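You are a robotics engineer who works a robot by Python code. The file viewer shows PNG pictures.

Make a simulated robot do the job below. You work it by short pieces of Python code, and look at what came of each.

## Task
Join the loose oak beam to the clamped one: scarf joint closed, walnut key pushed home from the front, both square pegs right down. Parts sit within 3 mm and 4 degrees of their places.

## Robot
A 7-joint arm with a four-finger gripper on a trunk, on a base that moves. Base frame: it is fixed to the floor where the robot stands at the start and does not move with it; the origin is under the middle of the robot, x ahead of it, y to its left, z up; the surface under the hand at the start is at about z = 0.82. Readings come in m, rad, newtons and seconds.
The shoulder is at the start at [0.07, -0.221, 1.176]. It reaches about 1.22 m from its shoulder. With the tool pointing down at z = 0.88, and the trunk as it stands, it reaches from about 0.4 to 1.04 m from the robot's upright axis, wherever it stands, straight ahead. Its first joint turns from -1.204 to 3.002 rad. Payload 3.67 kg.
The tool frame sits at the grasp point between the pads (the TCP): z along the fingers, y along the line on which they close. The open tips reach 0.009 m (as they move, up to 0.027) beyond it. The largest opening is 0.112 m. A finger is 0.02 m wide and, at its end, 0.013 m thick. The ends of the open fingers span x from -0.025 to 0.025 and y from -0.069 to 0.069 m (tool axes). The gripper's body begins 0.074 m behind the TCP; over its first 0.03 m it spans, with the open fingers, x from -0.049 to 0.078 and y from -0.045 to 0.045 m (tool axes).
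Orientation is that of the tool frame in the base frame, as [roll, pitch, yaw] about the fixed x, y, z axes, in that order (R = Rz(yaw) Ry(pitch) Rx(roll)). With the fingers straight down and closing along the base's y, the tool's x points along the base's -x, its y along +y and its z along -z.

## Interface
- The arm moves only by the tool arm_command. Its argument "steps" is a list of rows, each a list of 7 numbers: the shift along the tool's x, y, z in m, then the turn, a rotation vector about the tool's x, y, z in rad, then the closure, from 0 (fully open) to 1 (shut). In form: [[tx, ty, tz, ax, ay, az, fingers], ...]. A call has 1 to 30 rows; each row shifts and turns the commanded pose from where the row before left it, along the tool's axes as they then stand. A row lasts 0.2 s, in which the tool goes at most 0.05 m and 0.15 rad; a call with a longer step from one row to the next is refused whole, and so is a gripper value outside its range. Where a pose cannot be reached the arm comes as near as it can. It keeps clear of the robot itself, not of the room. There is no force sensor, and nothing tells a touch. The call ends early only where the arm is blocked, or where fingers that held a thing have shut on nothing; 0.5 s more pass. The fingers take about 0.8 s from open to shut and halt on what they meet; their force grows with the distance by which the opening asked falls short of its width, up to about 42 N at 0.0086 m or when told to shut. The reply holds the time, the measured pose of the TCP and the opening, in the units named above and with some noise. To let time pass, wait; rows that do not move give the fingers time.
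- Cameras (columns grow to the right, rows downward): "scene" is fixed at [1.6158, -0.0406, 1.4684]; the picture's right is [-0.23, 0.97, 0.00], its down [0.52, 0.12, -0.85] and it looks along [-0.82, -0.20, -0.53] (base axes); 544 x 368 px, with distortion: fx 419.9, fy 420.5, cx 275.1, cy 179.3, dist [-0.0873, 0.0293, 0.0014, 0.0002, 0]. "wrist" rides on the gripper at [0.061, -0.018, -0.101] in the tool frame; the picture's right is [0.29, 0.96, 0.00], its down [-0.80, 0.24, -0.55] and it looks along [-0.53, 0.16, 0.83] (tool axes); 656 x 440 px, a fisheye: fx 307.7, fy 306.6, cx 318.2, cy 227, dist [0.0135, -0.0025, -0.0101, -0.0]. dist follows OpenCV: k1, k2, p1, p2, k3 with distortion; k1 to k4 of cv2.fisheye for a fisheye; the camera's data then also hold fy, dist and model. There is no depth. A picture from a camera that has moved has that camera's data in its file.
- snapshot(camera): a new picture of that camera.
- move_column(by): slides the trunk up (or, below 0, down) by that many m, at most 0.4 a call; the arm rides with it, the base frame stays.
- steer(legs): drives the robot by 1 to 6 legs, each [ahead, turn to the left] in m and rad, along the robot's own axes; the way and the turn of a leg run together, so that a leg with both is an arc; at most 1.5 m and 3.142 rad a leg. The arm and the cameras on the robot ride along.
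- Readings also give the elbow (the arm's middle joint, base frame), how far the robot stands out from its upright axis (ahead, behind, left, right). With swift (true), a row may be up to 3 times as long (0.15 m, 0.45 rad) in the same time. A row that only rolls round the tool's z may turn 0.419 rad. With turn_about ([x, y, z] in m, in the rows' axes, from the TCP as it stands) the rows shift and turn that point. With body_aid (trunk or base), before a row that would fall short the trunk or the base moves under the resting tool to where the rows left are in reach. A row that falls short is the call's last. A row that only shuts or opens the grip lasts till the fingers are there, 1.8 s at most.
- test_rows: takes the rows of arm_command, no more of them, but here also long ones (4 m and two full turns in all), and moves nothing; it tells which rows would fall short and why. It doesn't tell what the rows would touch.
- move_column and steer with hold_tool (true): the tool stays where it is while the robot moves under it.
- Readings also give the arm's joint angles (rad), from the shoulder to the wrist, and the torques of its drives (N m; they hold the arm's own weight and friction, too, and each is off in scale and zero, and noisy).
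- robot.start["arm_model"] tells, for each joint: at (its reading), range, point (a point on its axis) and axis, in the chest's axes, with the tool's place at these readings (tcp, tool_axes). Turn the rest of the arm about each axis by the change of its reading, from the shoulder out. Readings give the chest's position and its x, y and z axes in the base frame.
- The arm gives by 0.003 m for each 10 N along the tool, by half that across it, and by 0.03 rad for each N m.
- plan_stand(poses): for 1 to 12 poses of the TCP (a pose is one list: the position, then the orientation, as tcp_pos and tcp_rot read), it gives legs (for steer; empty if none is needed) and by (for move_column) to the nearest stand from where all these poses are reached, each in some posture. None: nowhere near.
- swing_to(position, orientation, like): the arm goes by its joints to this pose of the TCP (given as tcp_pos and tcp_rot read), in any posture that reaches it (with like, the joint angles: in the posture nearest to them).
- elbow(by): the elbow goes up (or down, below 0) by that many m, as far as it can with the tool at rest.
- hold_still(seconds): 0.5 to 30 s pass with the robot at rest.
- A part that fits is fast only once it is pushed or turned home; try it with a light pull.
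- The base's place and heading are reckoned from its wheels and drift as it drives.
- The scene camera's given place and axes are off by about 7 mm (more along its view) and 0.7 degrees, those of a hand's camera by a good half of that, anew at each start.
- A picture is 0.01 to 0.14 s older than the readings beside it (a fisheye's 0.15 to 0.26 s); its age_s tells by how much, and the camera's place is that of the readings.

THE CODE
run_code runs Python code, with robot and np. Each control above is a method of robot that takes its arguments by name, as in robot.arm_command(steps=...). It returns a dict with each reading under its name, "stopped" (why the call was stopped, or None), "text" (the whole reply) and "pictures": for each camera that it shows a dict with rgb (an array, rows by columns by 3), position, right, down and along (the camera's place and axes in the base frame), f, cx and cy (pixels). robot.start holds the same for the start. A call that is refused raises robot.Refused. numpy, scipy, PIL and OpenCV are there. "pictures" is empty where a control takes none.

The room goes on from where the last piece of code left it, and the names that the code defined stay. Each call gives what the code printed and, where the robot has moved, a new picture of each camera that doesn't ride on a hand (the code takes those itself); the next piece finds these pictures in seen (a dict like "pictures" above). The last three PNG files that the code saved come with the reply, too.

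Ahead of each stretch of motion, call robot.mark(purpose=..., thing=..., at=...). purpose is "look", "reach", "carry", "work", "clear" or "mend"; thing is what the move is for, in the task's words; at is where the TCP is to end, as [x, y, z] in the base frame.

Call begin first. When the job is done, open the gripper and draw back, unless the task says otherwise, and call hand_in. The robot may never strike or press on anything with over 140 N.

Request:
begin()

```text
The code runs in /workdir/runs/start0.
t: 0.0
tcp_pos: [0.6444, -0.35, 1.2093]
tcp_rot: [3.141, 0.001, 3.14]
finger_gap: 0.112
joint angles: [2.889, 0.075, -0.199, 1.899, -0.026, -0.981, -0.197]
joint torques: [28.56, -7.06, -0.54, -15.59, -0.16, 0.2, -0.07]
elbow: [0.2319, -0.2669, 1.6704]
trunk travel left (down, up): [-0.624, 0.216]
robot x, y, heading: [-0.0012, -0.0014, 0.002]
stands out: [0.705, 0.28, 0.3, 0.429]
chest position: [0.0001, -0.0009, 1.1757]
chest axes: [[1.0, 0.0, -0.0001], [0.0, 1.0, 0.0003], [0.0001, -0.0003, 1.0]]
at 0 s; pictures: scene
```

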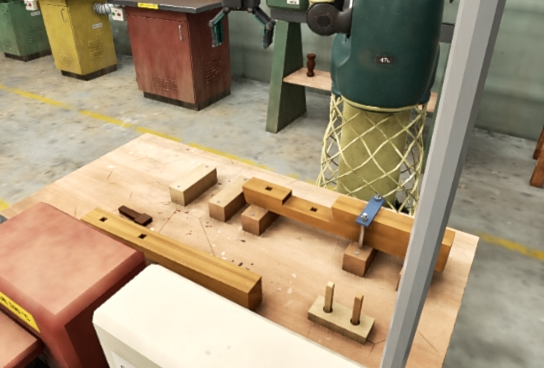

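```python
from PIL import Image
import cv2
print(robot.start.keys())
print(robot.start['arm_model'])
s=robot.snapshot(camera='scene'); w=robot.snapshot(camera='wrist')
S=s['pictures']['scene']; W=w['pictures']['wrist']
for p in (S,W):
    print({k:v for k,v in p.items() if k!='rgb'})
Image.fromarray(S['rgb']).resize((1632,1104),Image.LANCZOS).save('s.png')
Image.fromarray(W['rgb']).resize((1312,880),Image.LANCZOS).save('w.png')
```

```text
dict_keys(['stopped', 'text', 't', 'tcp_pos', 'tcp_rot', 'finger_gap', 'joint angles', 'joint torques', 'elbow', 'trunk travel left (down, up)', 'robot x, y, heading', 'stands out', 'chest position', 'chest axes', 'pictures', 'arm_model'])
{'at': [2.88939, 0.0747, -0.19879, 1.89944, -0.02583, -0.98035, -0.1967], 'range': [[-1.15192, 2.96706], [-0.40143, 2.56563], [-2.56563, 2.56563], [0.03491, 2.51327], [-2.86234, 2.86234], [-2.00713, 2.00713], [-3.00197, 3.00197]], 'point': [[0.0698, -0.1358, 0.0001], [0.0698, -0.2211, 0.0002], [0.1087, -0.2326, 0.1508], [0.2338, -0.2669, 0.4929], [0.3787, -0.2967, 0.4377], [0.6446, -0.3498, 0.256], [0.6446, -0.3498, 0.201]], 'axis': [[0.0, -1.0, 0.0003], [0.9684, -0.0001, -0.2495], [0.2488, -0.0742, 0.9657], [0.2095, 0.9776, 0.0212], [0.8147, -0.1625, -0.5567], [-0.1954, -0.9807, 0.0004], [0.0001, -0.0004, -1.0]], 'slides': [False, False, False, False, False, False, False], 'tcp': [0.6446, -0.3498, 0.0345], 'tool_axes': [[-1.0, -0.0001, -0.0001], [-0.0001, 1.0, -0.0004], [0.0001, -0.0004, -1.0]]}
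{'position': array([ 1.6158, -0.0406,  1.4684]), 'right': array([-0.2322,  0.9727,  0.    ]), 'down': array([ 0.5187,  0.1239, -0.8459]), 'along': array([-0.8228, -0.1964, -0.5333]), 'f': 419.9, 'cx': 275.1, 'cy': 179.3, 'fy': 420.5, 'dist': array([-0.0873,  0.0293,  0.0014,  0.0002,  0.    ]), 'model': 'radial', 'age_s': 0.034}
{'position': array([ 0.5825, -0.3682,  1.3104]), 'right': array([-2.881e-01,  9.576e-01,  7.000e-04]), 'down': array([0.7978, 0.2396, 0.5533]), 'along': array([ 0.5298,  0.1599, -0.833 ]), 'f': 307.7, 'cx': 318.2, 'cy': 227.0, 'fy': 306.6, 'dist': array([ 0.0135, -0.0025, -0.0101, -0.    ]), 'model': 'fisheye', 'age_s': 0.212}
at 0 s; pictures: s.png, w.png
```

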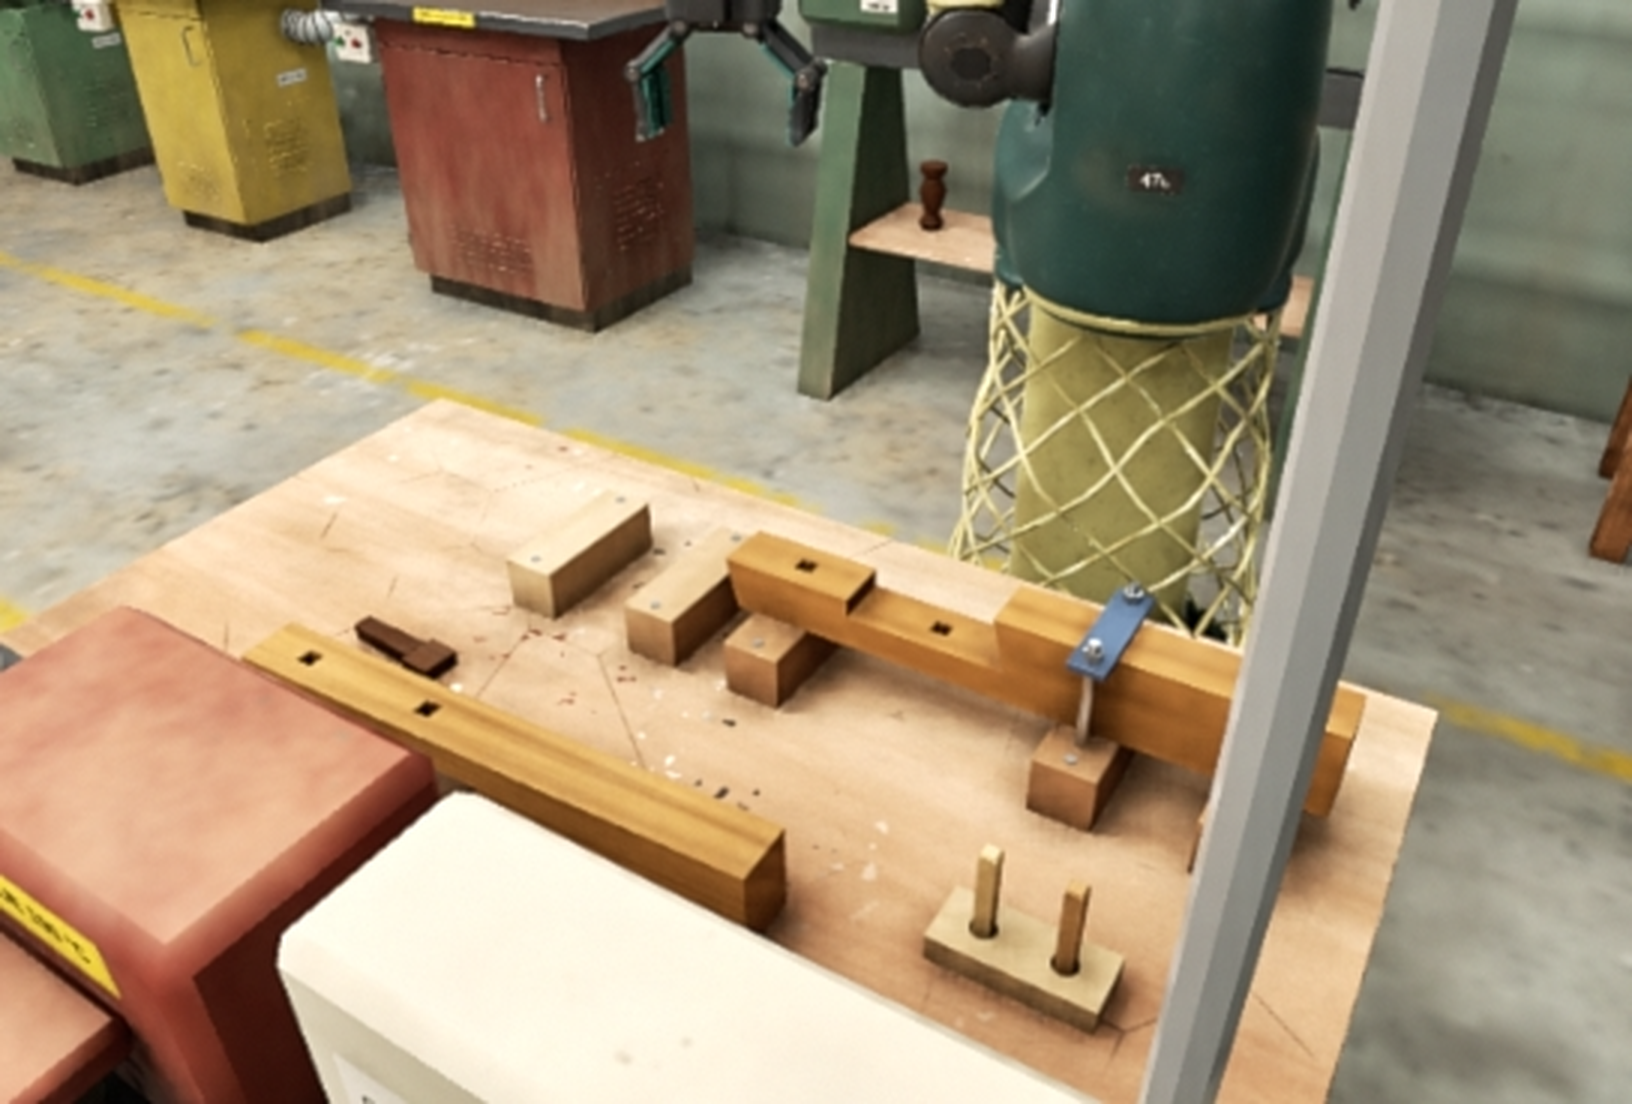

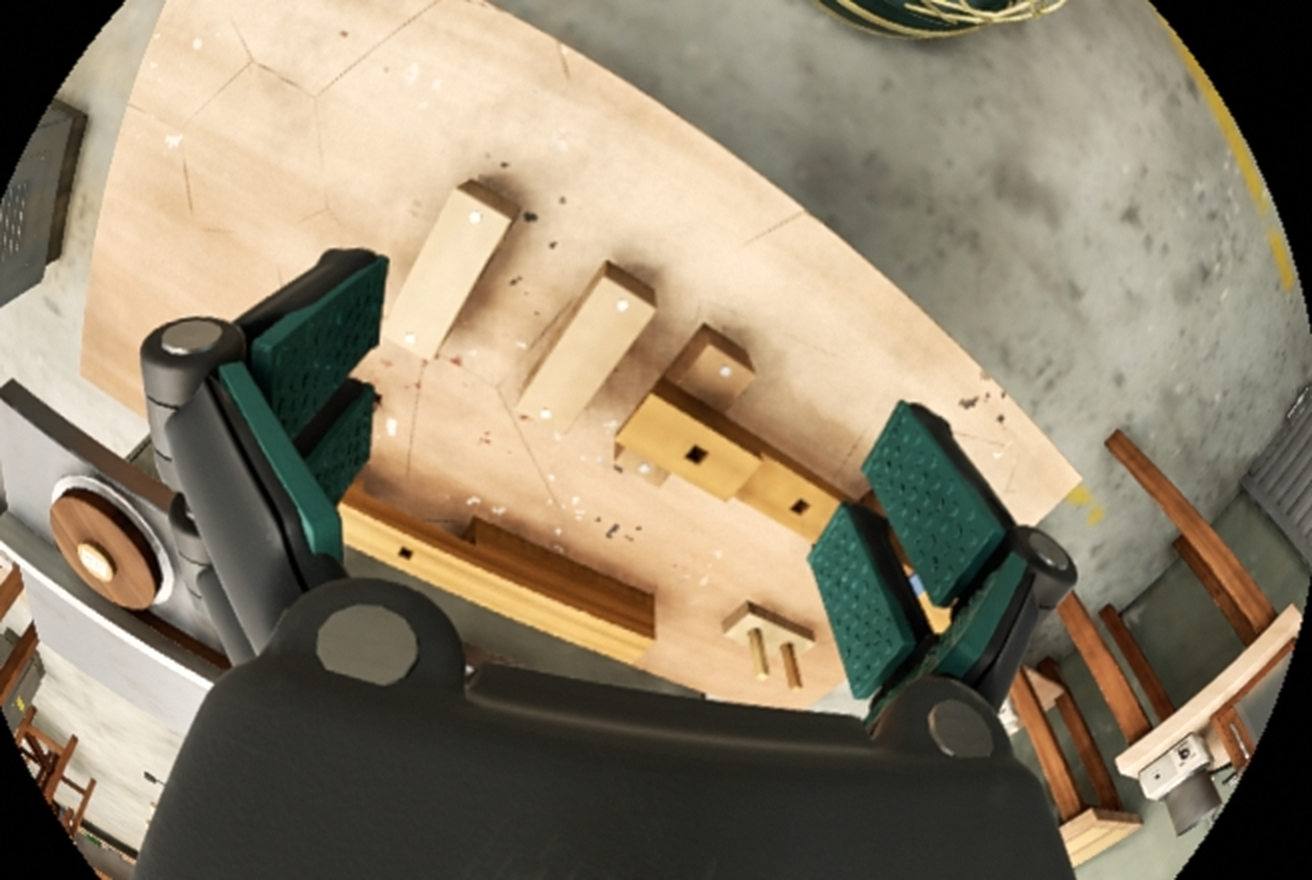

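```python
from scipy.spatial.transform import Rotation as Rot
from scipy.optimize import least_squares
from PIL import ImageDraw
def Rm(p): return np.stack([p['right'],p['down'],p['along']],1)
def Km(p): return np.array([[p['f'],0,p['cx']],[0,p['fy'],p['cy']],[0,0,1.]])
def proj(p,X):
    X=np.atleast_2d(np.array(X,float)); c=(X-p['position'])@Rm(p)
    d=p['dist']
    if p['model']=='fisheye':
        r=np.hypot(c[:,0],c[:,1]); th=np.arctan2(r,c[:,2])
        td=th*(1+d[0]*th**2+d[1]*th**4+d[2]*th**6+d[3]*th**8)
        x=c[:,0]/np.maximum(r,1e-12)*td; y=c[:,1]/np.maximum(r,1e-12)*td
    else:
        a=c[:,0]/c[:,2]; b=c[:,1]/c[:,2]; r2=a*a+b*b; k=1+d[0]*r2+d[1]*r2**2+d[4]*r2**3
        x=a*k+2*d[2]*a*b+d[3]*(r2+2*a*a); y=b*k+d[2]*(r2+2*b*b)+2*d[3]*a*b
    return np.stack([p['f']*x+p['cx'],p['fy']*y+p['cy']],1)
def ray(p,uv):
    uv=np.array(uv,float)
    if p['model']=='fisheye':
        d=p['dist']
        x=(uv[0]-p['cx'])/p['f']; y=(uv[1]-p['cy'])/p['fy']; td=np.hypot(x,y); th=td
        for i in range(30): th=td/(1+d[0]*th**2+d[1]*th**4+d[2]*th**6+d[3]*th**8)
        v=np.array([x/td*np.sin(th),y/td*np.sin(th),np.cos(th)])
    else:
        n=cv2.undistortPoints(uv.reshape(1,1,2),Km(p),np.array(p['dist'],float)).ravel()
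        v=np.array([n[0],n[1],1.])
    v=Rm(p)@v; return v/np.linalg.norm(v)
def onz(p,uv,z):
    v=ray(p,uv); return p['position']+v*(z-p['position'][2])/v[2]
def tri(*obs):
    A=np.zeros((3,3)); b=np.zeros(3)
    for p,uv in obs:
        v=ray(p,uv); M=np.eye(3)-np.outer(v,v); A+=M; b+=M@p['position']
    X=np.linalg.solve(A,b)
    return X,[np.round(proj(p,X)[0]-uv,1) for p,uv in obs]
def snap(cam,n=6):
    rs=[robot.snapshot(camera=cam) for i in range(n)]
    ps=[r['pictures'][cam] for r in rs]
    p=dict(ps[-1]); p['rgb']=np.mean([q['rgb'].astype(float) for q in ps],0).round().astype(np.uint8)
    for k in ('position','right','down','along'): p[k]=np.mean([q[k] for q in ps],0)
    if 'tcp_pos' in rs[0]:
        p['tcp']=np.mean([r['tcp_pos'] for r in rs],0)
        p['R']=Rot.from_euler('xyz',[r['tcp_rot'] for r in rs]).mean().as_matrix()
    return p
def crop(p,box,sc,name,pts=None,segs=None,gamma=1.0,grid=10):
    x0,y0,x1,y1=box
    a=p['rgb'][y0:y1,x0:x1]
    if gamma!=1: a=(255*(a/255.)**gamma).astype(np.uint8)
    im=Image.fromarray(a).resize(((x1-x0)*sc,(y1-y0)*sc),Image.BICUBIC); d=ImageDraw.Draw(im)
    T=lambda u:((u[0]-x0+.5)*sc,(u[1]-y0+.5)*sc)
    for x in range((x0//grid+1)*grid,x1,grid):
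        X=T((x,0))[0]; d.line([X,0,X,8],fill=(0,0,255)); d.text((X-8,9),str(x),fill=(0,0,255))
    for y in range((y0//grid+1)*grid,y1,grid):
        Y=T((0,y))[1]; d.line([0,Y,8,Y],fill=(0,0,255)); d.text((10,Y-5),str(y),fill=(0,0,255))
    if pts is not None:
        for u in proj(p,pts):
            X,Y=T(u); d.ellipse([X-2,Y-2,X+2,Y+2],fill=(0,255,255))
    if segs is not None:
        for a_,b_ in segs:
            L=proj(p,np.linspace(a_,b_,12)); d.line([T(u) for u in L],fill=(0,80,255),width=1)
    im.save(name)
np.set_printoptions(precision=4,suppress=True)
S0=snap('scene',10); W0=snap('wrist',10)
print(s['text'])
crop(S0,(160,150,400,290),6,'a.png')
crop(S0,(70,190,280,320),7,'b.png')
crop(W0,(160,150,450,360),5,'c.png')
```

```text
taken
at 0 s; pictures: a.png, b.png, c.png
```

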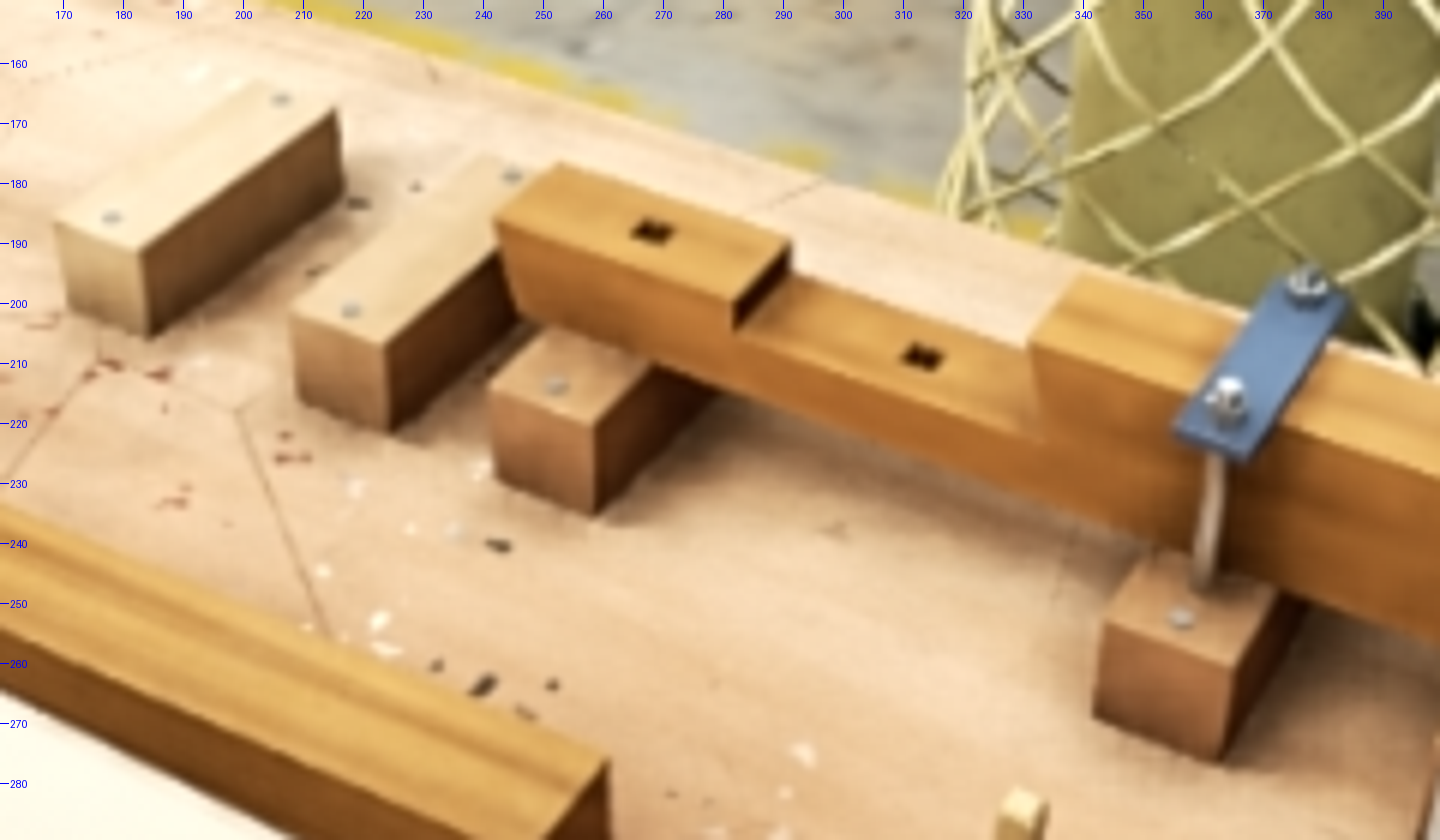

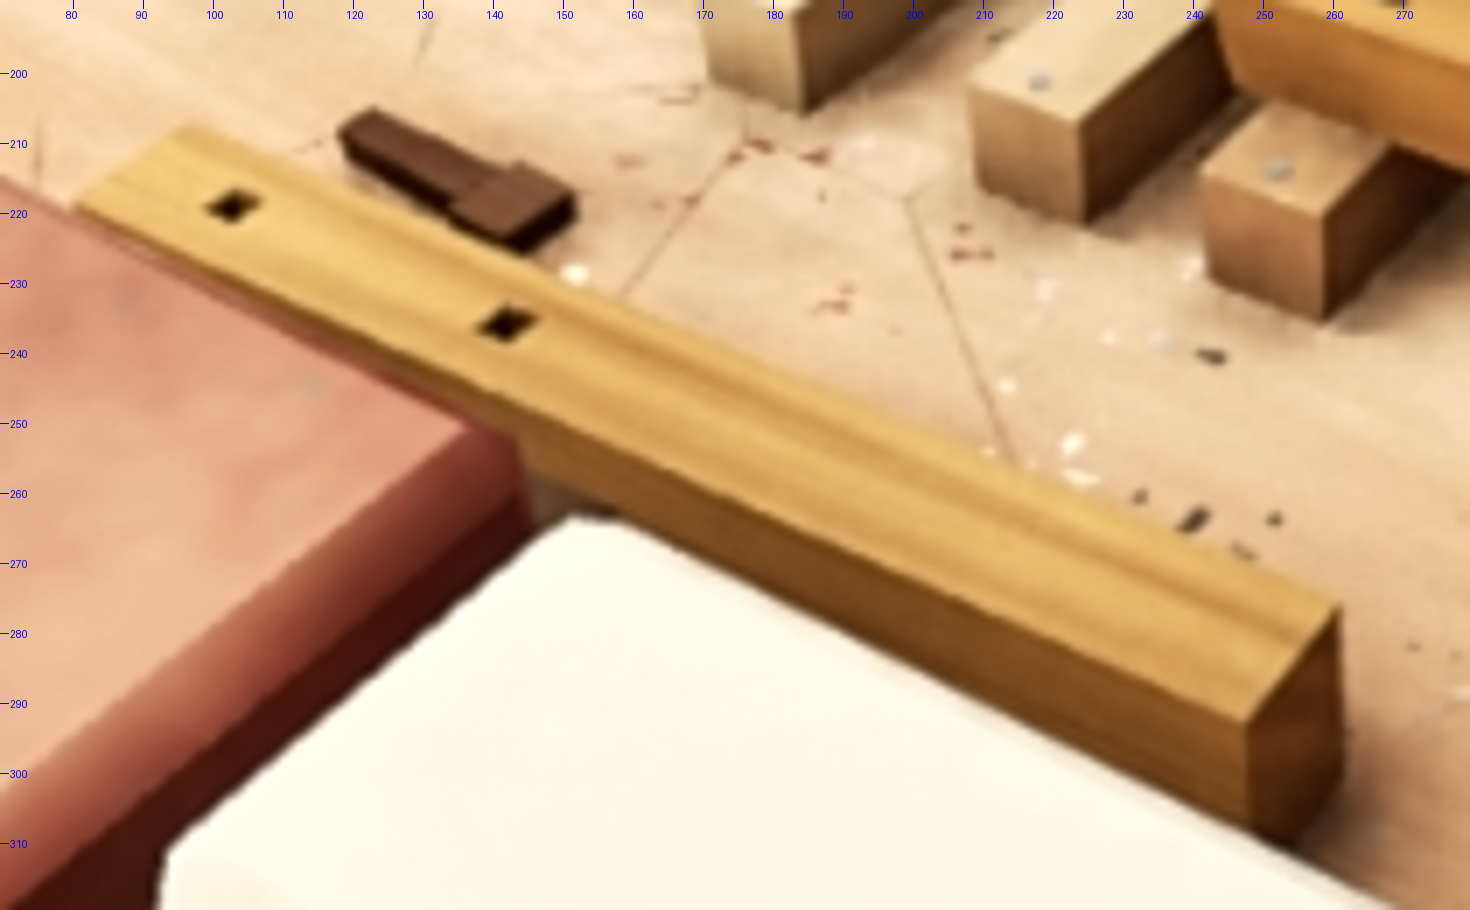

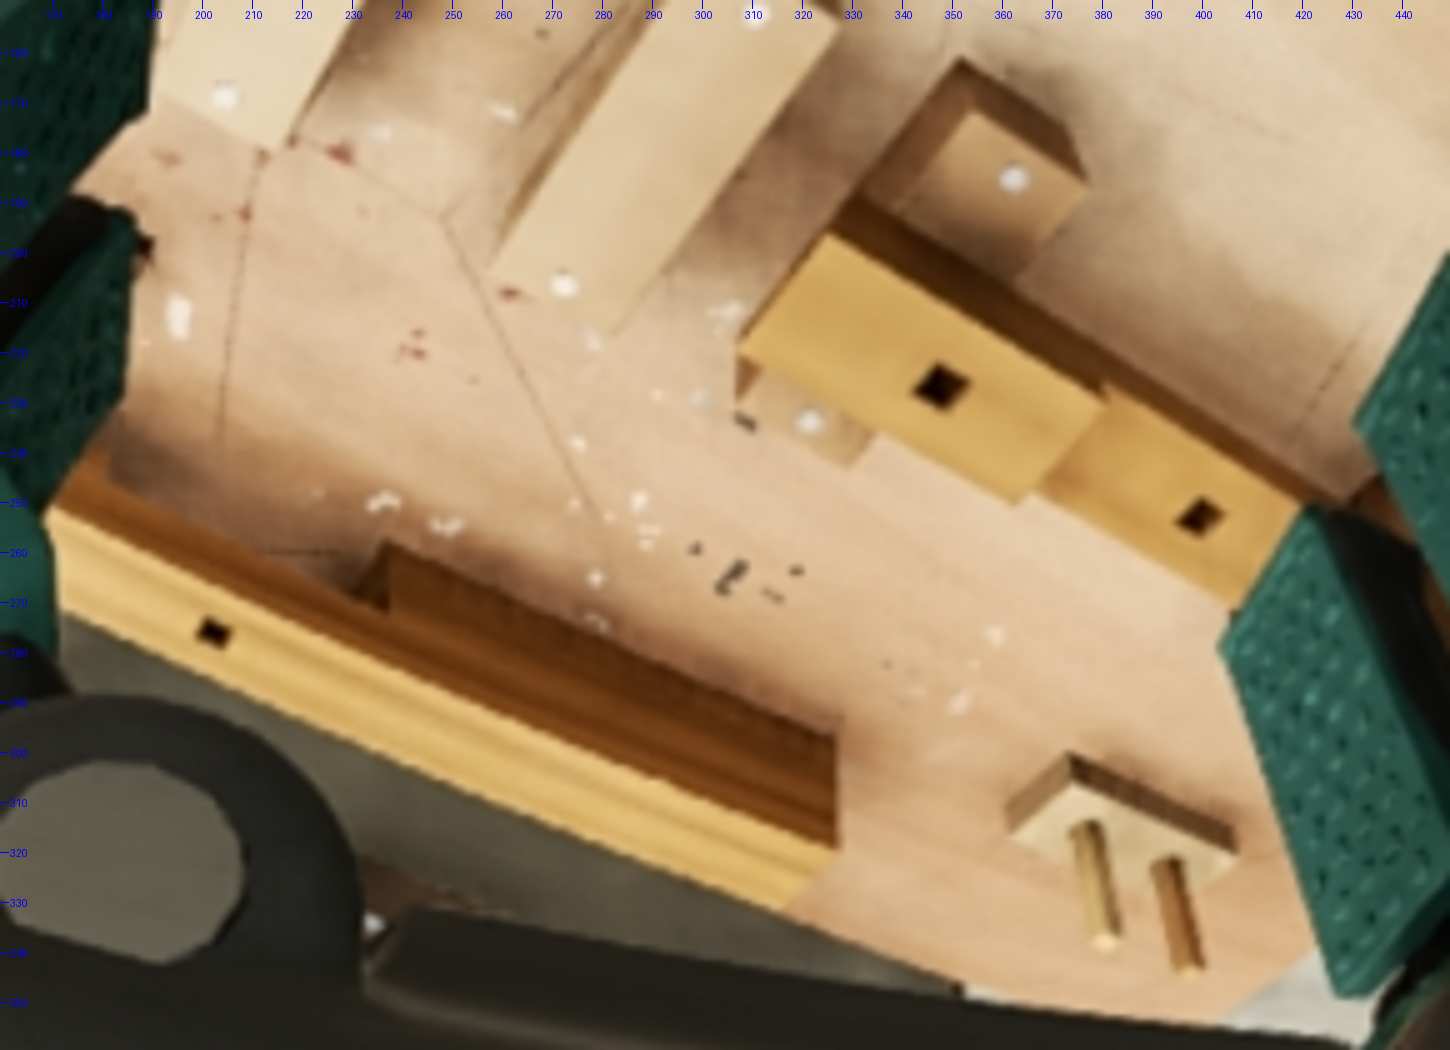

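```python
A=lambda x,y:np.array([160+x/6-.5,150+y/6-.5])
B=lambda x,y:np.array([70+x/7-.5,190+y/7-.5])
C=lambda x,y:np.array([160+x/5-.5,150+y/5-.5])
feat={'fh1':(A(652,232),C(941,386)),'fh2':(A(922,357),C(1199,517)),
'ftip_near':(A(560,160),C(829,233)),'ftip_far':(A(494,217),C(739,346)),
'fstep_near':(A(791,240),C(1106,401)),'fstep_far':(A(733,301),C(1017,506)),
'scr1':(A(112,217),C(224,96)),'scr2':(A(351,311),C(564,286)),'scr3':(A(556,385),C(810,421)),
'scr2n':(A(513,176),C(755,15)),'scr1n':(A(281,99),np.array([475/2-.5,217/2-.5])),
'lh2':(B(507,324),C(214,632)),'lend_near':(B(1339,603),C(838,850)),'lend_far':(B(1246,722),C(783,912)),
'spot1':(A(498,545),C(745,423)),'spot2':(A(552,685),C(796,571)),'spot3':(A(437,666),C(695,549)),'spot4':(B(574,273),C(179,316)),'spot5':(A(803,752),C(995,635)),
'peg1':(np.array([991/3-.5,850/3-.5]),C(1106,942)),'peg2':(np.array([1077/3-.5,885/3-.5]),C(1190,974)),
}
for k,(a,b) in feat.items():
    X,r=tri((S0,a),(W0,b)); print(k,X,r)
for k,u in dict(lh1=B(233,205),ltipn=B(190,120),ltipf=B(75,205)).items(): print(k,onz(S0,u,0.88))
for u in [(338,131),(374,108),(522,160),(575,185),(505,234),(450,208)]: print(onz(S0,B(*u),0.835))
for u in [(445,399),(1437,711),(0,640),(1310,1100)]: print('table',onz(S0,np.array(u)/3,0.82))
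```

```text
fh1 [ 0.8156 -0.2497  0.9222] [array([-0.5,  0.1]), array([0.8, 0.1])]
fh2 [ 0.8512 -0.1378  0.9049] [array([-1.4,  0.4]), array([1.8, 0.3])]
ftip_near [ 0.7746 -0.2987  0.9239] [array([-0.4,  0. ]), array([0.6, 0. ])]
ftip_far [ 0.8195 -0.3129  0.9223] [array([-0.3, -0. ]), array([0.4, 0. ])]
fstep_near [ 0.8069 -0.1967  0.9206] [array([-1. ,  0.2]), array([1.5, 0.2])]
fstep_far [ 0.8531 -0.2092  0.9211] [array([-0.8,  0.1]), array([1.1, 0.1])]
scr1 [ 0.801  -0.4889  0.8834] [array([0.5, 0.2]), array([-0.9,  0.2])]
scr2 [ 0.8391 -0.3683  0.8811] [array([ 0., -0.]), array([-0.1,  0. ])]
scr3 [ 0.8671 -0.2753  0.8806] [array([-0.5,  0. ]), array([0.6, 0. ])]
scr2n [ 0.7312 -0.3337  0.8845] [array([-0.4,  0. ]), array([0.7, 0. ])]
scr1n [ 0.6938 -0.4539  0.8855] [array([0.3, 0.1]), array([-0.7,  0.1])]
lh2 [ 1.0186 -0.4712  0.8974] [array([0.9, 0.3]), array([-1. ,  0.2])]
lend_near [ 1.0671 -0.2009  0.8937] [array([-0.8,  0.1]), array([0.7, 0. ])]
lend_far [ 1.1146 -0.212   0.8951] [array([-0.4,  0. ]), array([0.3, 0. ])]
spot1 [ 0.9079 -0.2882  0.8311] [array([-0.4, -0. ]), array([0.5, 0. ])]
spot2 [ 0.975  -0.2475  0.8289] [array([-0.5,  0. ]), array([0.6, 0. ])]
spot3 [ 0.9754 -0.2906  0.8291] [array([-0.4, -0. ]), array([0.4, 0. ])]
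spot4 [ 0.9218 -0.5108  0.8341] [array([0.5, 0.1]), array([-0.6,  0.1])]
spot5 [ 0.9865 -0.1537  0.8278] [array([-1.1,  0.2]), array([1.1, 0.1])]
peg1 [ 1.0765 -0.0721  0.9138] [array([-1.8,  0.5]), array([1.5, 0.2])]
peg2 [ 1.093  -0.0204  0.9135] [array([-2.1,  0.7]), array([1.6, 0.3])]
lh1 [ 0.967  -0.6061  0.88  ]
ltipn [ 0.928  -0.6483  0.88  ]
ltipf [ 0.9799 -0.6584  0.88  ]
[ 0.8682 -0.6363  0.835 ]
[ 0.852  -0.6308  0.835 ]
[ 0.868  -0.5606  0.835 ]
[ 0.877  -0.5347  0.835 ]
[ 0.9088 -0.5454  0.835 ]
[ 0.9   -0.572  0.835]
table [ 0.4202 -0.7886  0.82  ]
table [0.7545 0.261  0.82  ]
table [ 0.9476 -0.9496  0.82  ]
table [1.1384 0.1318 0.82  ]
at 0 s; pictures: none, as the robot has not moved
```

```python
def Rdown(yawdeg):
    return Rot.from_euler('z',yawdeg,degrees=True).as_matrix()@np.diag([-1.,1,-1])
def eul(R): return list(Rot.from_matrix(R).as_euler('xyz'))
poses=[[1.04,-0.375,0.86]+eul(Rdown(-105)),[1.04,-0.375,1.02]+eul(Rdown(-105)),[0.78,-0.37,0.91]+eul(Rdown(72)),[0.89,-0.55,0.84]+eul(Rdown(-105)),
[0.70,-0.16,0.91]+eul(Rdown(-18)),[1.09,-0.02,0.9]+eul(Rdown(-18)),[1.09,-0.02,1.03]+eul(Rdown(-18))]
print(robot.plan_stand(poses=[[float(v) for v in p] for p in poses]))
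# base outline as seen in the wrist picture
for u in [(830,10),(880,35),(930,38),(1000,30),(1060,8)]:
    print(onz(W0,np.array(u)/2,0.0),onz(W0,np.array(u)/2,0.25))
```

```text
{'stopped': None, 'text': 'legs: [[0.0, 0.321], [0.2372, 0.0], [0.0, -0.321]]\nby: 0.0', 'legs': [[0.0, 0.321], [0.2372, 0.0], [0.0, -0.321]], 'by': 0.0, 'pictures': {}}
[ 0.2726 -0.0536  0.    ] [ 0.3317 -0.1136  0.25  ]
[0.2773 0.0641 0.    ] [ 0.3355 -0.0183  0.25  ]
[0.2292 0.171  0.    ] [0.2966 0.0681 0.25  ]
[0.1203 0.3221 0.    ] [0.2085 0.1904 0.25  ]
[-0.0305  0.4536  0.    ] [0.0864 0.2968 0.25  ]
at 0 s; pictures: scene
```

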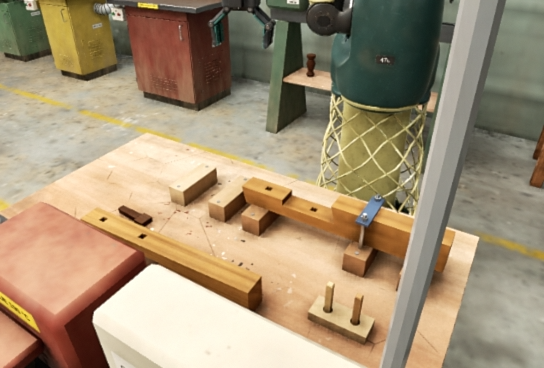

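```python
robot.mark(purpose='reach',thing='loose oak beam',at=[0.864,-0.35,1.209])
r=robot.steer(legs=[[0.22,0.0]])
print(r['text'])
last=r
S1=snap('scene',10); W1=snap('wrist',10)
print({k:v for k,v in W1.items() if k!='rgb'})
crop(W1,(0,0,656,440),2,'w.png',grid=50)
```

```text
t: 2.0
tcp_pos: [0.8674, -0.3518, 1.2084]
tcp_rot: [3.141, -0.001, 3.138]
finger_gap: 0.112
joint angles: [2.889, 0.075, -0.199, 1.899, -0.026, -0.981, -0.197]
joint torques: [29.3, -7.01, -0.72, -15.74, -0.2, 0.01, -0.06]
elbow: [0.4575, -0.2672, 1.6694]
trunk travel left (down, up): [-0.624, 0.216]
robot x, y, heading: [0.2216, -0.0019, -0.002]
stands out: [0.706, 0.28, 0.3, 0.429]
chest position: [0.2233, -0.0005, 1.1763]
chest axes: [[1.0, -0.001, -0.0009], [0.001, 1.0, 0.0005], [0.0009, -0.0005, 1.0]]
{'position': array([ 0.8059, -0.3692,  1.3086]), 'right': array([-0.2876,  0.9578,  0.0017]), 'down': array([0.7986, 0.2389, 0.5524]), 'along': array([ 0.5288,  0.1603, -0.8335]), 'f': 307.7, 'cx': 318.2, 'cy': 227.0, 'fy': 306.6, 'dist': array([ 0.0135, -0.0025, -0.0101, -0.    ]), 'model': 'fisheye', 'age_s': 0.209}
at 2 s; pictures: scene, w.png
```

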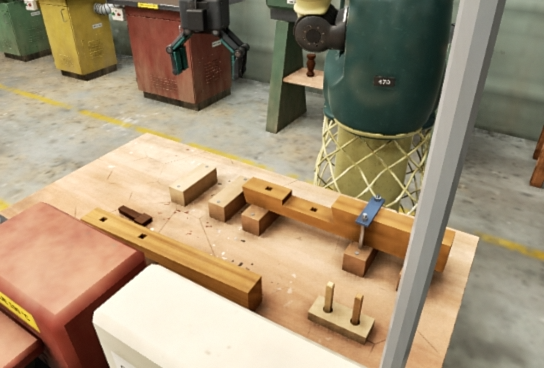

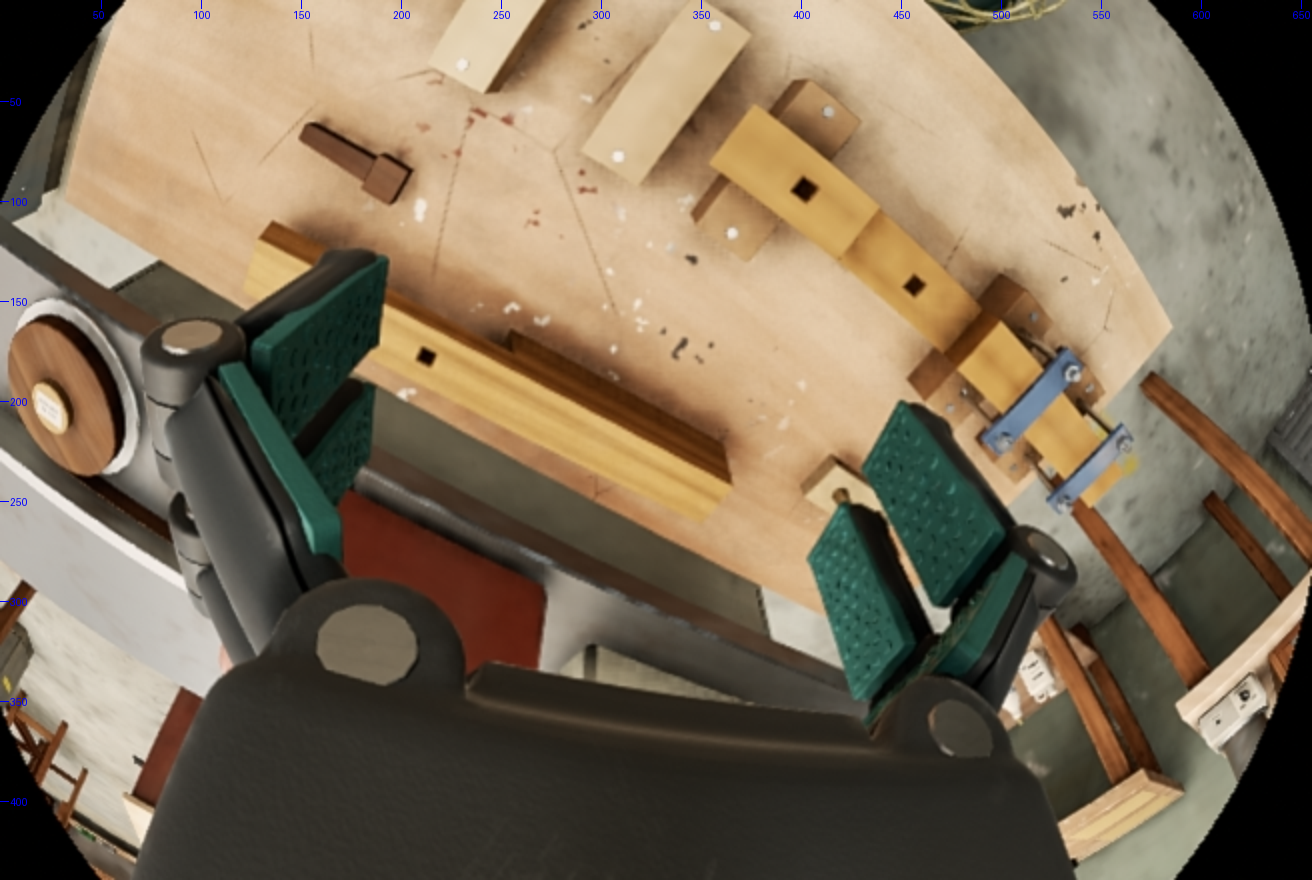

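```python
def hint(p,u,q,v):
    a=ray(p,u); b=ray(q,v)
    t=np.linalg.solve(np.stack([a[:2],-b[:2]],1),(q['position']-p['position'])[:2])
    return p['position']+t[0]*a,q['position']+t[1]*b
print(hint(S0,np.array([437,780])/3,W1,np.array([545,590])/2))
crop(W1,(110,40,380,270),5,'a.png')
crop(W1,(280,0,580,270),4,'b.png')
```

```text
(array([ 1.2182, -0.3315,  1.0419]), array([ 1.2182, -0.3315,  0.9211]))
at 2 s; pictures: a.png, b.png
```

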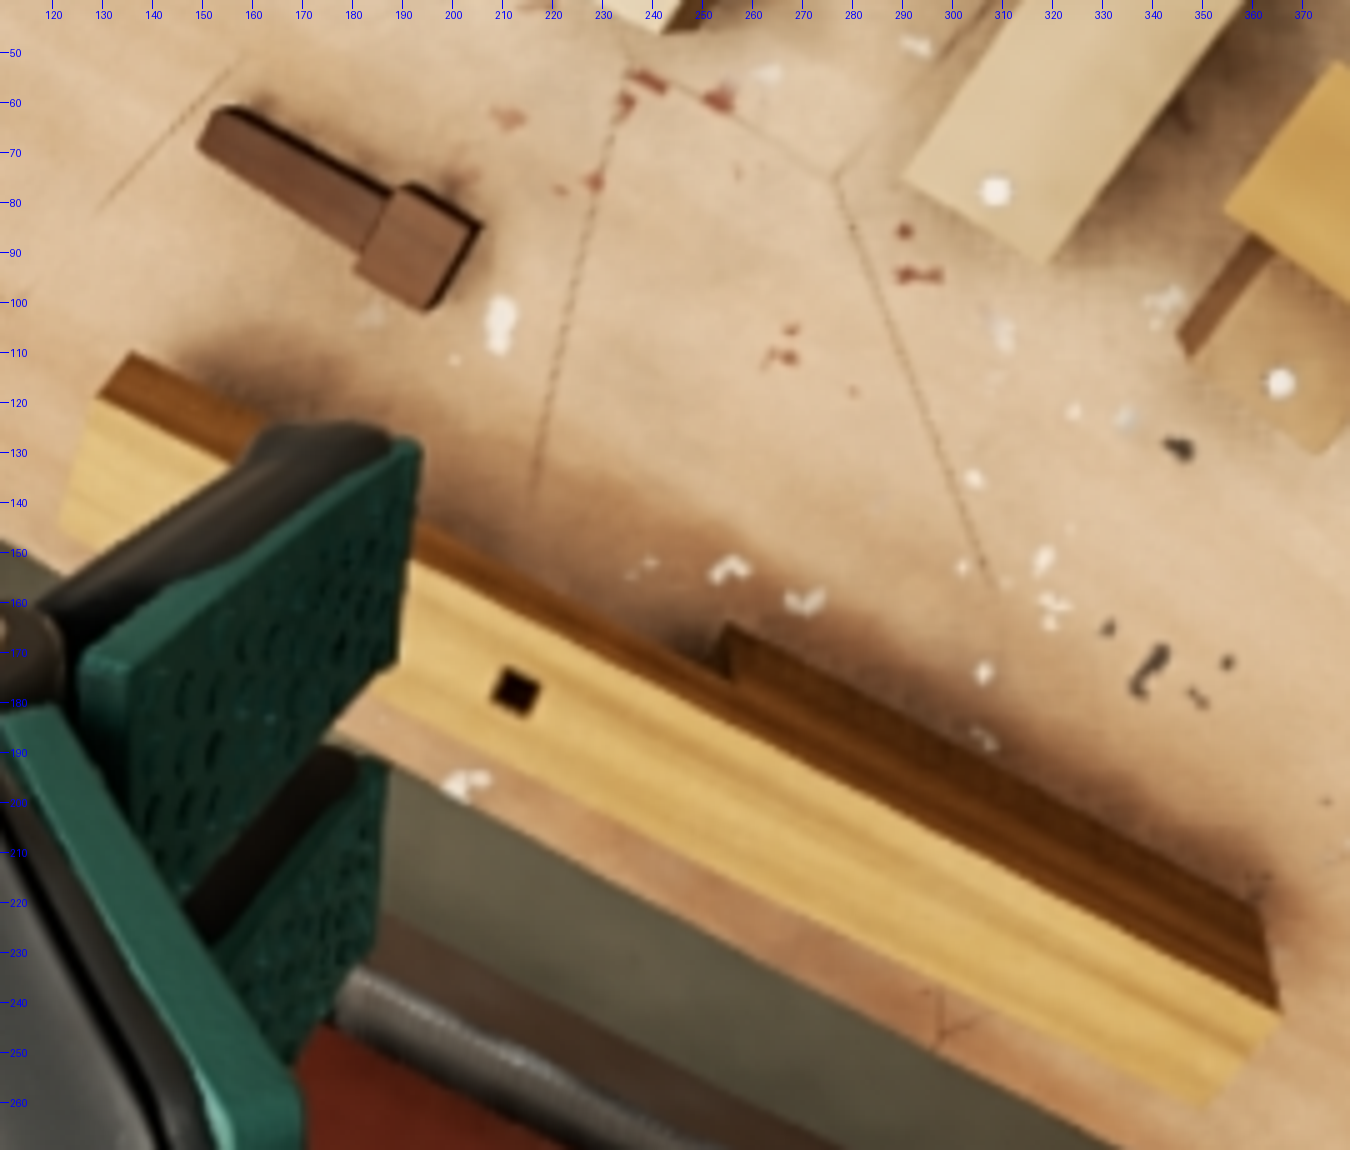

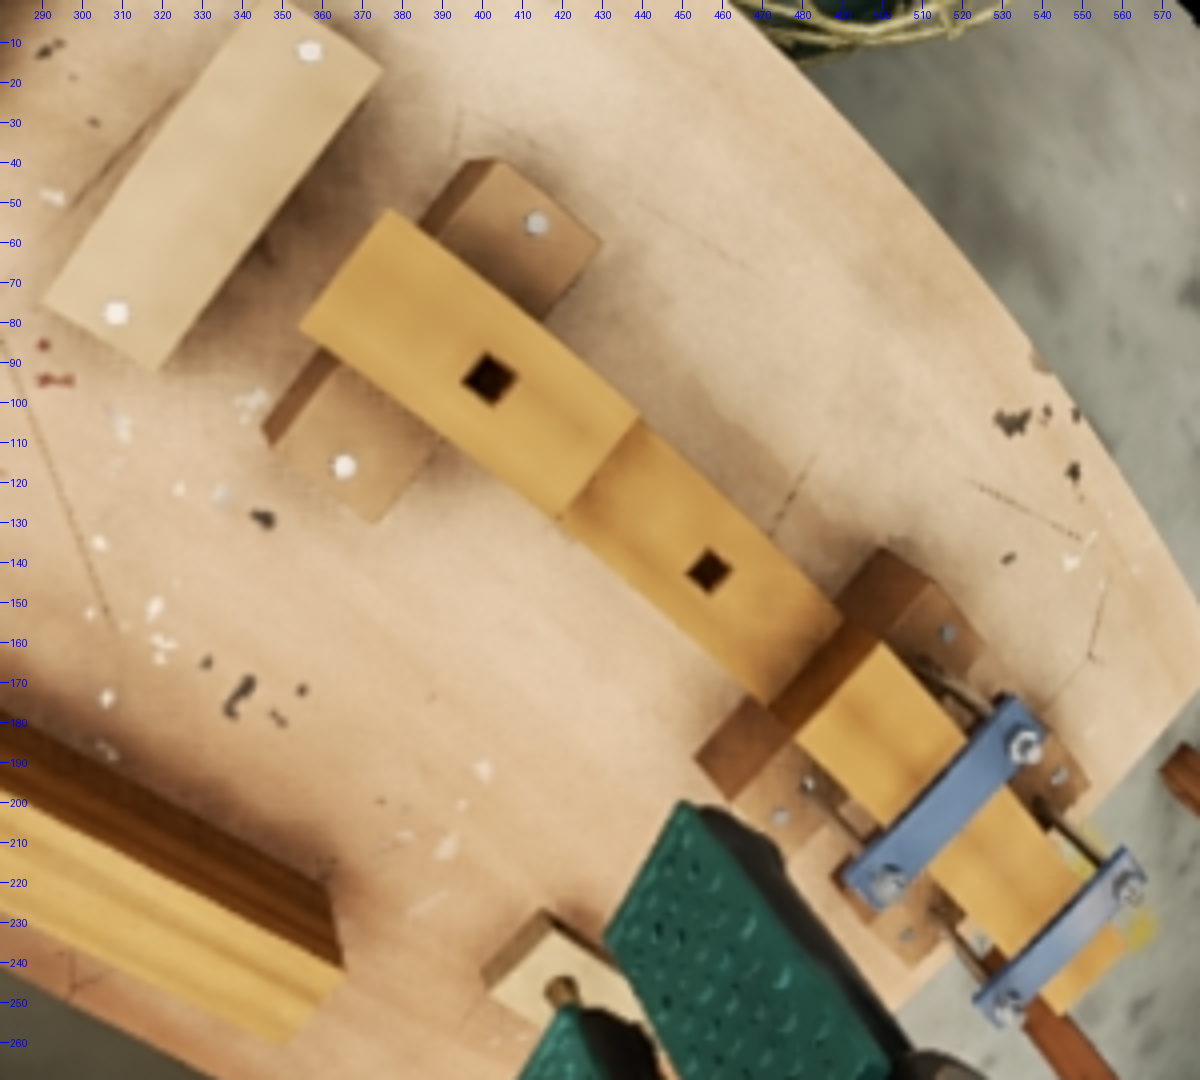

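```python
from scipy.spatial.transform import Slerp
from scipy.interpolate import PchipInterpolator
def pose(r): return np.array(r['tcp_pos']),Rot.from_euler('xyz',r['tcp_rot']).as_matrix()
camR_tool=None
def toolpose_from(p):
    # tool pose from the (averaged) wrist camera data
    Rc=Rm(p); U,_,V=np.linalg.svd(Rc); Rc=U@V
    R=Rc@camR_tool.T; return p['position']-R@camT_tool,R
p0,R0=pose(robot.start)
am=robot.start['arm_model']
Wst=W0
Rt=np.array(am['tool_axes']).T; pt=np.array(am['tcp'])+np.array([0,0,1.176])
U,_,V=np.linalg.svd(Rt.T@Rm(W0)); camR_tool=U@V; camT_tool=Rt.T@(W0['position']-pt)
print(camR_tool.T,camT_tool)
cmd={'p':np.array([0.867,-0.351,1.208]),'R':toolpose_from(W1)[1],'g':0.0}
cmd['p']=toolpose_from(W1)[0]; print(cmd)
def rows_for(Ps,Rs,Gs):
    rows=[]; p,R=cmd['p'],cmd['R']
    for P,Q,g in zip(Ps,Rs,Gs):
        rows.append([float(v) for v in list(R.T@(P-p))+list(Rot.from_matrix(R.T@Q).as_rotvec())+[np.clip(g,0,1)]]); p,R=P,Q
    return rows
def send(Ps,Rs,Gs,test=False):
    global last
    rows=rows_for(Ps,Rs,Gs)
    if test: 
        print(robot.test_rows(steps=rows)['text']); return
    r=robot.arm_command(steps=rows); last=r
    cmd.update(p=np.array(Ps[-1]),R=np.array(Rs[-1]),g=Gs[-1])
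    p,R=pose(r)
    print('t',r['t'],'stopped',r['stopped'],'tcp',p,'err mm',np.round((p-cmd['p'])*1e3,1),'rot err',np.round(Rot.from_matrix(R@cmd['R'].T).as_rotvec(),4),'gap',r['finger_gap'])
    print('  q',r['joint angles'],'tq',r['joint torques'],'chest',r['chest position'])
    return r
def ease(n): 
    t=np.arange(1,n+1)/n; return 0.5*t+0.5*(3*t*t-2*t**3)
def line(P,R=None,g=None,n=None,test=False,v=0.04,w=0.12):
    P=np.array(P,float); R=cmd['R'] if R is None else R; g=cmd['g'] if g is None else g
    rv=Rot.from_matrix(R@cmd['R'].T).as_rotvec()
    if n is None: n=int(max(2,np.ceil(np.linalg.norm(P-cmd['p'])/v*1.02),np.ceil(np.linalg.norm(rv)/w*1.02)))
    s=ease(n)
    return send([cmd['p']+(P-cmd['p'])*k for k in s],[Rot.from_rotvec(rv*k).as_matrix()@cmd['R'] for k in s],[cmd['g']+(g-cmd['g'])*k for k in s],test)
line([1.04,-0.375,1.0],Rdown(-104),test=True)
robot.mark(purpose='reach',thing='loose oak beam',at=[1.04,-0.375,0.865])
line([0.965,-0.365,1.10],Rdown(-60))
W2=snap('wrist',10); S2=snap('scene',6)
crop(W2,(0,0,656,440),2,'w.png',grid=50)
```

```text
[[ 0.288   0.9576 -0.0011]
 [-0.7978  0.2393 -0.5533]
 [-0.5296  0.1602  0.833 ]] [ 0.0621 -0.0184 -0.0999]
{'p': array([ 0.8679, -0.3508,  1.2086]), 'R': array([[-1.    ,  0.0004, -0.0012],
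       [ 0.0004,  1.    ,  0.0003],
       [ 0.0012,  0.0003, -1.    ]]), 'g': 0.0}
every row is in reach
t 4.2 stopped None tcp [ 0.9643 -0.3652  1.1016] err mm [-0.7 -0.2  1.6] rot err [-0.0053  0.0011 -0.0054] gap 0.112
  q [2.557, -0.096, -0.374, 1.733, 0.349, -0.911, 0.562] tq [40.1, -2.92, -6.64, -13.99, -0.2, 0.17, -0.1] chest [0.2202, 0.0001, 1.1755]
at 4 s; pictures: scene, w.png
```

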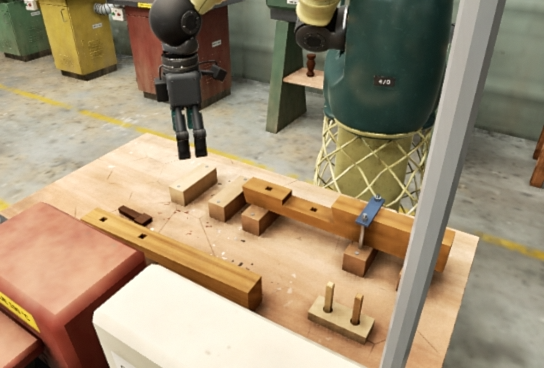

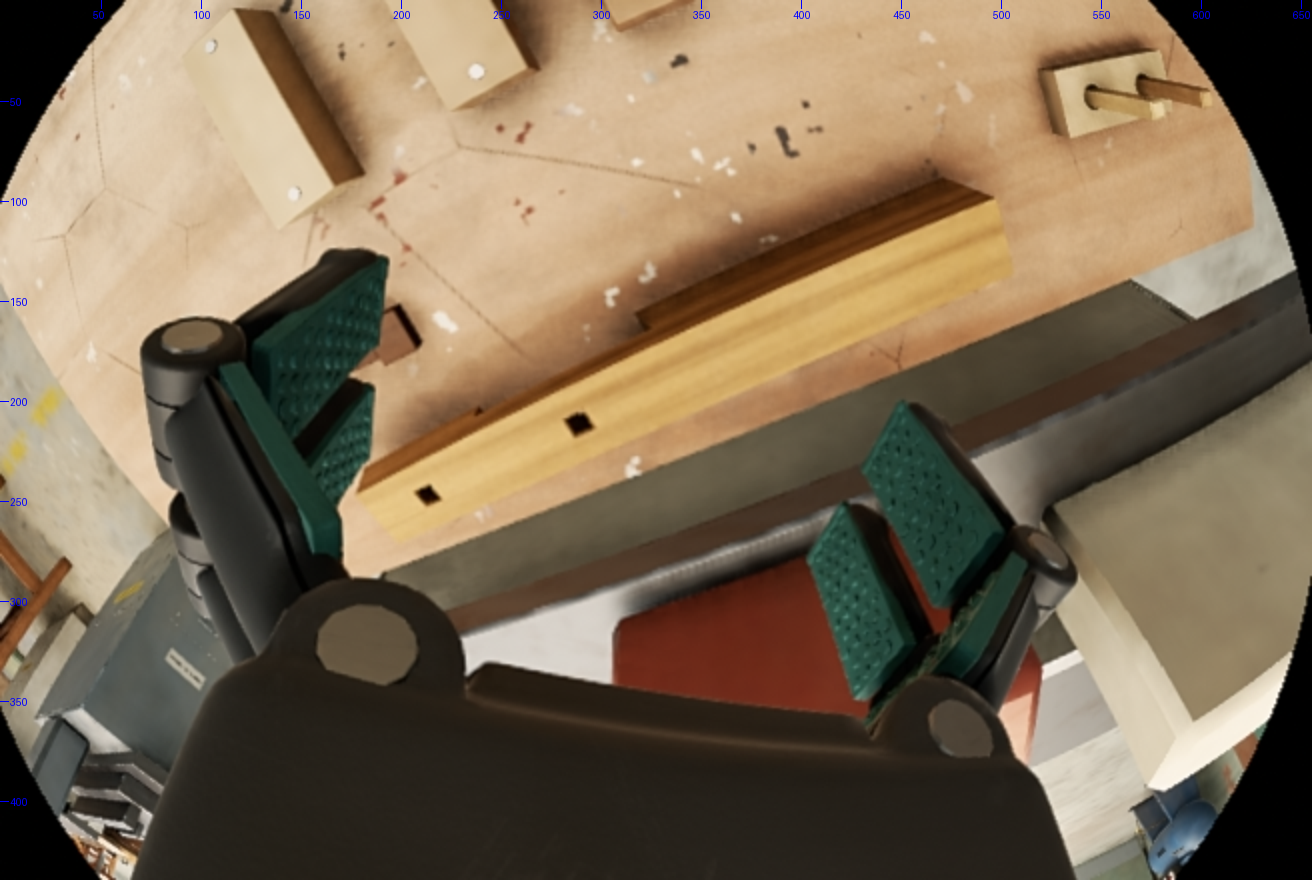

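```python
for i in range(4):
    q=robot.snapshot(camera='wrist'); p=q['pictures']['wrist']; print(q.keys(),p['position'],p['along'])
pl,Rl=pose(last); print(Rl.T@(W2['position']-pl))
camT_tool=np.array([0.061,-0.018,-0.101])
print(toolpose_from(W2))
def blob(p,uv,sign,r=5):
    # sub-pixel centre of a dark (sign -1) or bright (+1) blob
    g=p['rgb'].astype(float); g=g[...,2] if sign>0 else g[...,0]
    uv=np.array(uv,float)
    for it in range(4):
        x0,y0=np.round(uv).astype(int); R=int(r+1)
        ys,xs=np.mgrid[max(0,y0-R):min(g.shape[0],y0+R+1),max(0,x0-R):min(g.shape[1],x0+R+1)]
        v=g[ys,xs]*sign; d=np.hypot(xs-uv[0],ys-uv[1])
        bg=np.median(v[(d>r-1)&(d<r+1)]); pk=v[d<r-1].max()
        w=np.clip((v-bg)/(pk-bg)-0.3,0,0.5)*(d<r)
        uv=np.array([(w*xs).sum(),(w*ys).sum()])/w.sum()
    return uv
H=lambda x,y:np.array([x/2-.5,y/2-.5])
D=lambda x,y:np.array([110+x/5-.5,40+y/5-.5])
E=lambda x,y:np.array([280+x/4-.5,y/4-.5])
print(tri((W0,blob(W0,C(214,632),-1,7)),(W1,blob(W1,D(516,692),-1,8)),(W2,blob(W2,H(579,423),-1,10))))
print(tri((W0,C(838,850)),(W1,D(1282,1015)),(W2,H(996,198))))
print(tri((W0,C(783,912)),(W1,D(1207,1110)),(W2,H(1013,272))))
print(tri((W0,blob(W0,C(745,423),-1,5)),(W1,blob(W1,D(1179,449),-1,6)),(W2,blob(W2,H(680,61),-1,7))))
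crop(W2,(150,70,520,290),4,'a.png')
crop(W2,(500,0,630,90),10,'b.png')
```

```text
dict_keys(['stopped', 'text', 'taken', 'pictures']) [ 0.9167 -0.3193  1.2014] [ 0.4006 -0.3858 -0.8311]
dict_keys(['stopped', 'text', 'taken', 'pictures']) [ 0.9167 -0.3193  1.2014] [ 0.4006 -0.3858 -0.8311]
dict_keys(['stopped', 'text', 'taken', 'pictures']) [ 0.9167 -0.3193  1.2014] [ 0.4006 -0.3858 -0.8311]
dict_keys(['stopped', 'text', 'taken', 'pictures']) [ 0.9167 -0.3193  1.2014] [ 0.4006 -0.3858 -0.8311]
[ 0.0631 -0.019  -0.1   ]
(array([ 0.9624, -0.364 ,  1.1006]), array([[-0.4962,  0.8682, -0.0017],
       [ 0.8682,  0.4962, -0.0066],
       [-0.0049, -0.0047, -1.    ]]))
(array([ 1.0277, -0.4714,  0.8906]), [array([-0.3,  0.9]), array([-0.5, -1.7]), array([ 1.7, -0.4])])
(array([ 1.0852, -0.1977,  0.8784]), [array([-0.6, -0.1]), array([-0.1, -0.5]), array([ 1.5, -0.3])])
(array([ 1.1282, -0.2113,  0.8845]), [array([-1.1, -0.2]), array([-0.5, -0.8]), array([ 2.9, -1.1])])
(array([ 0.9193, -0.2875,  0.8159]), [array([-0.7,  0.4]), array([ 0. , -1.2]), array([ 1.7, -0.3])])
at 4 s; pictures: a.png, b.png
```

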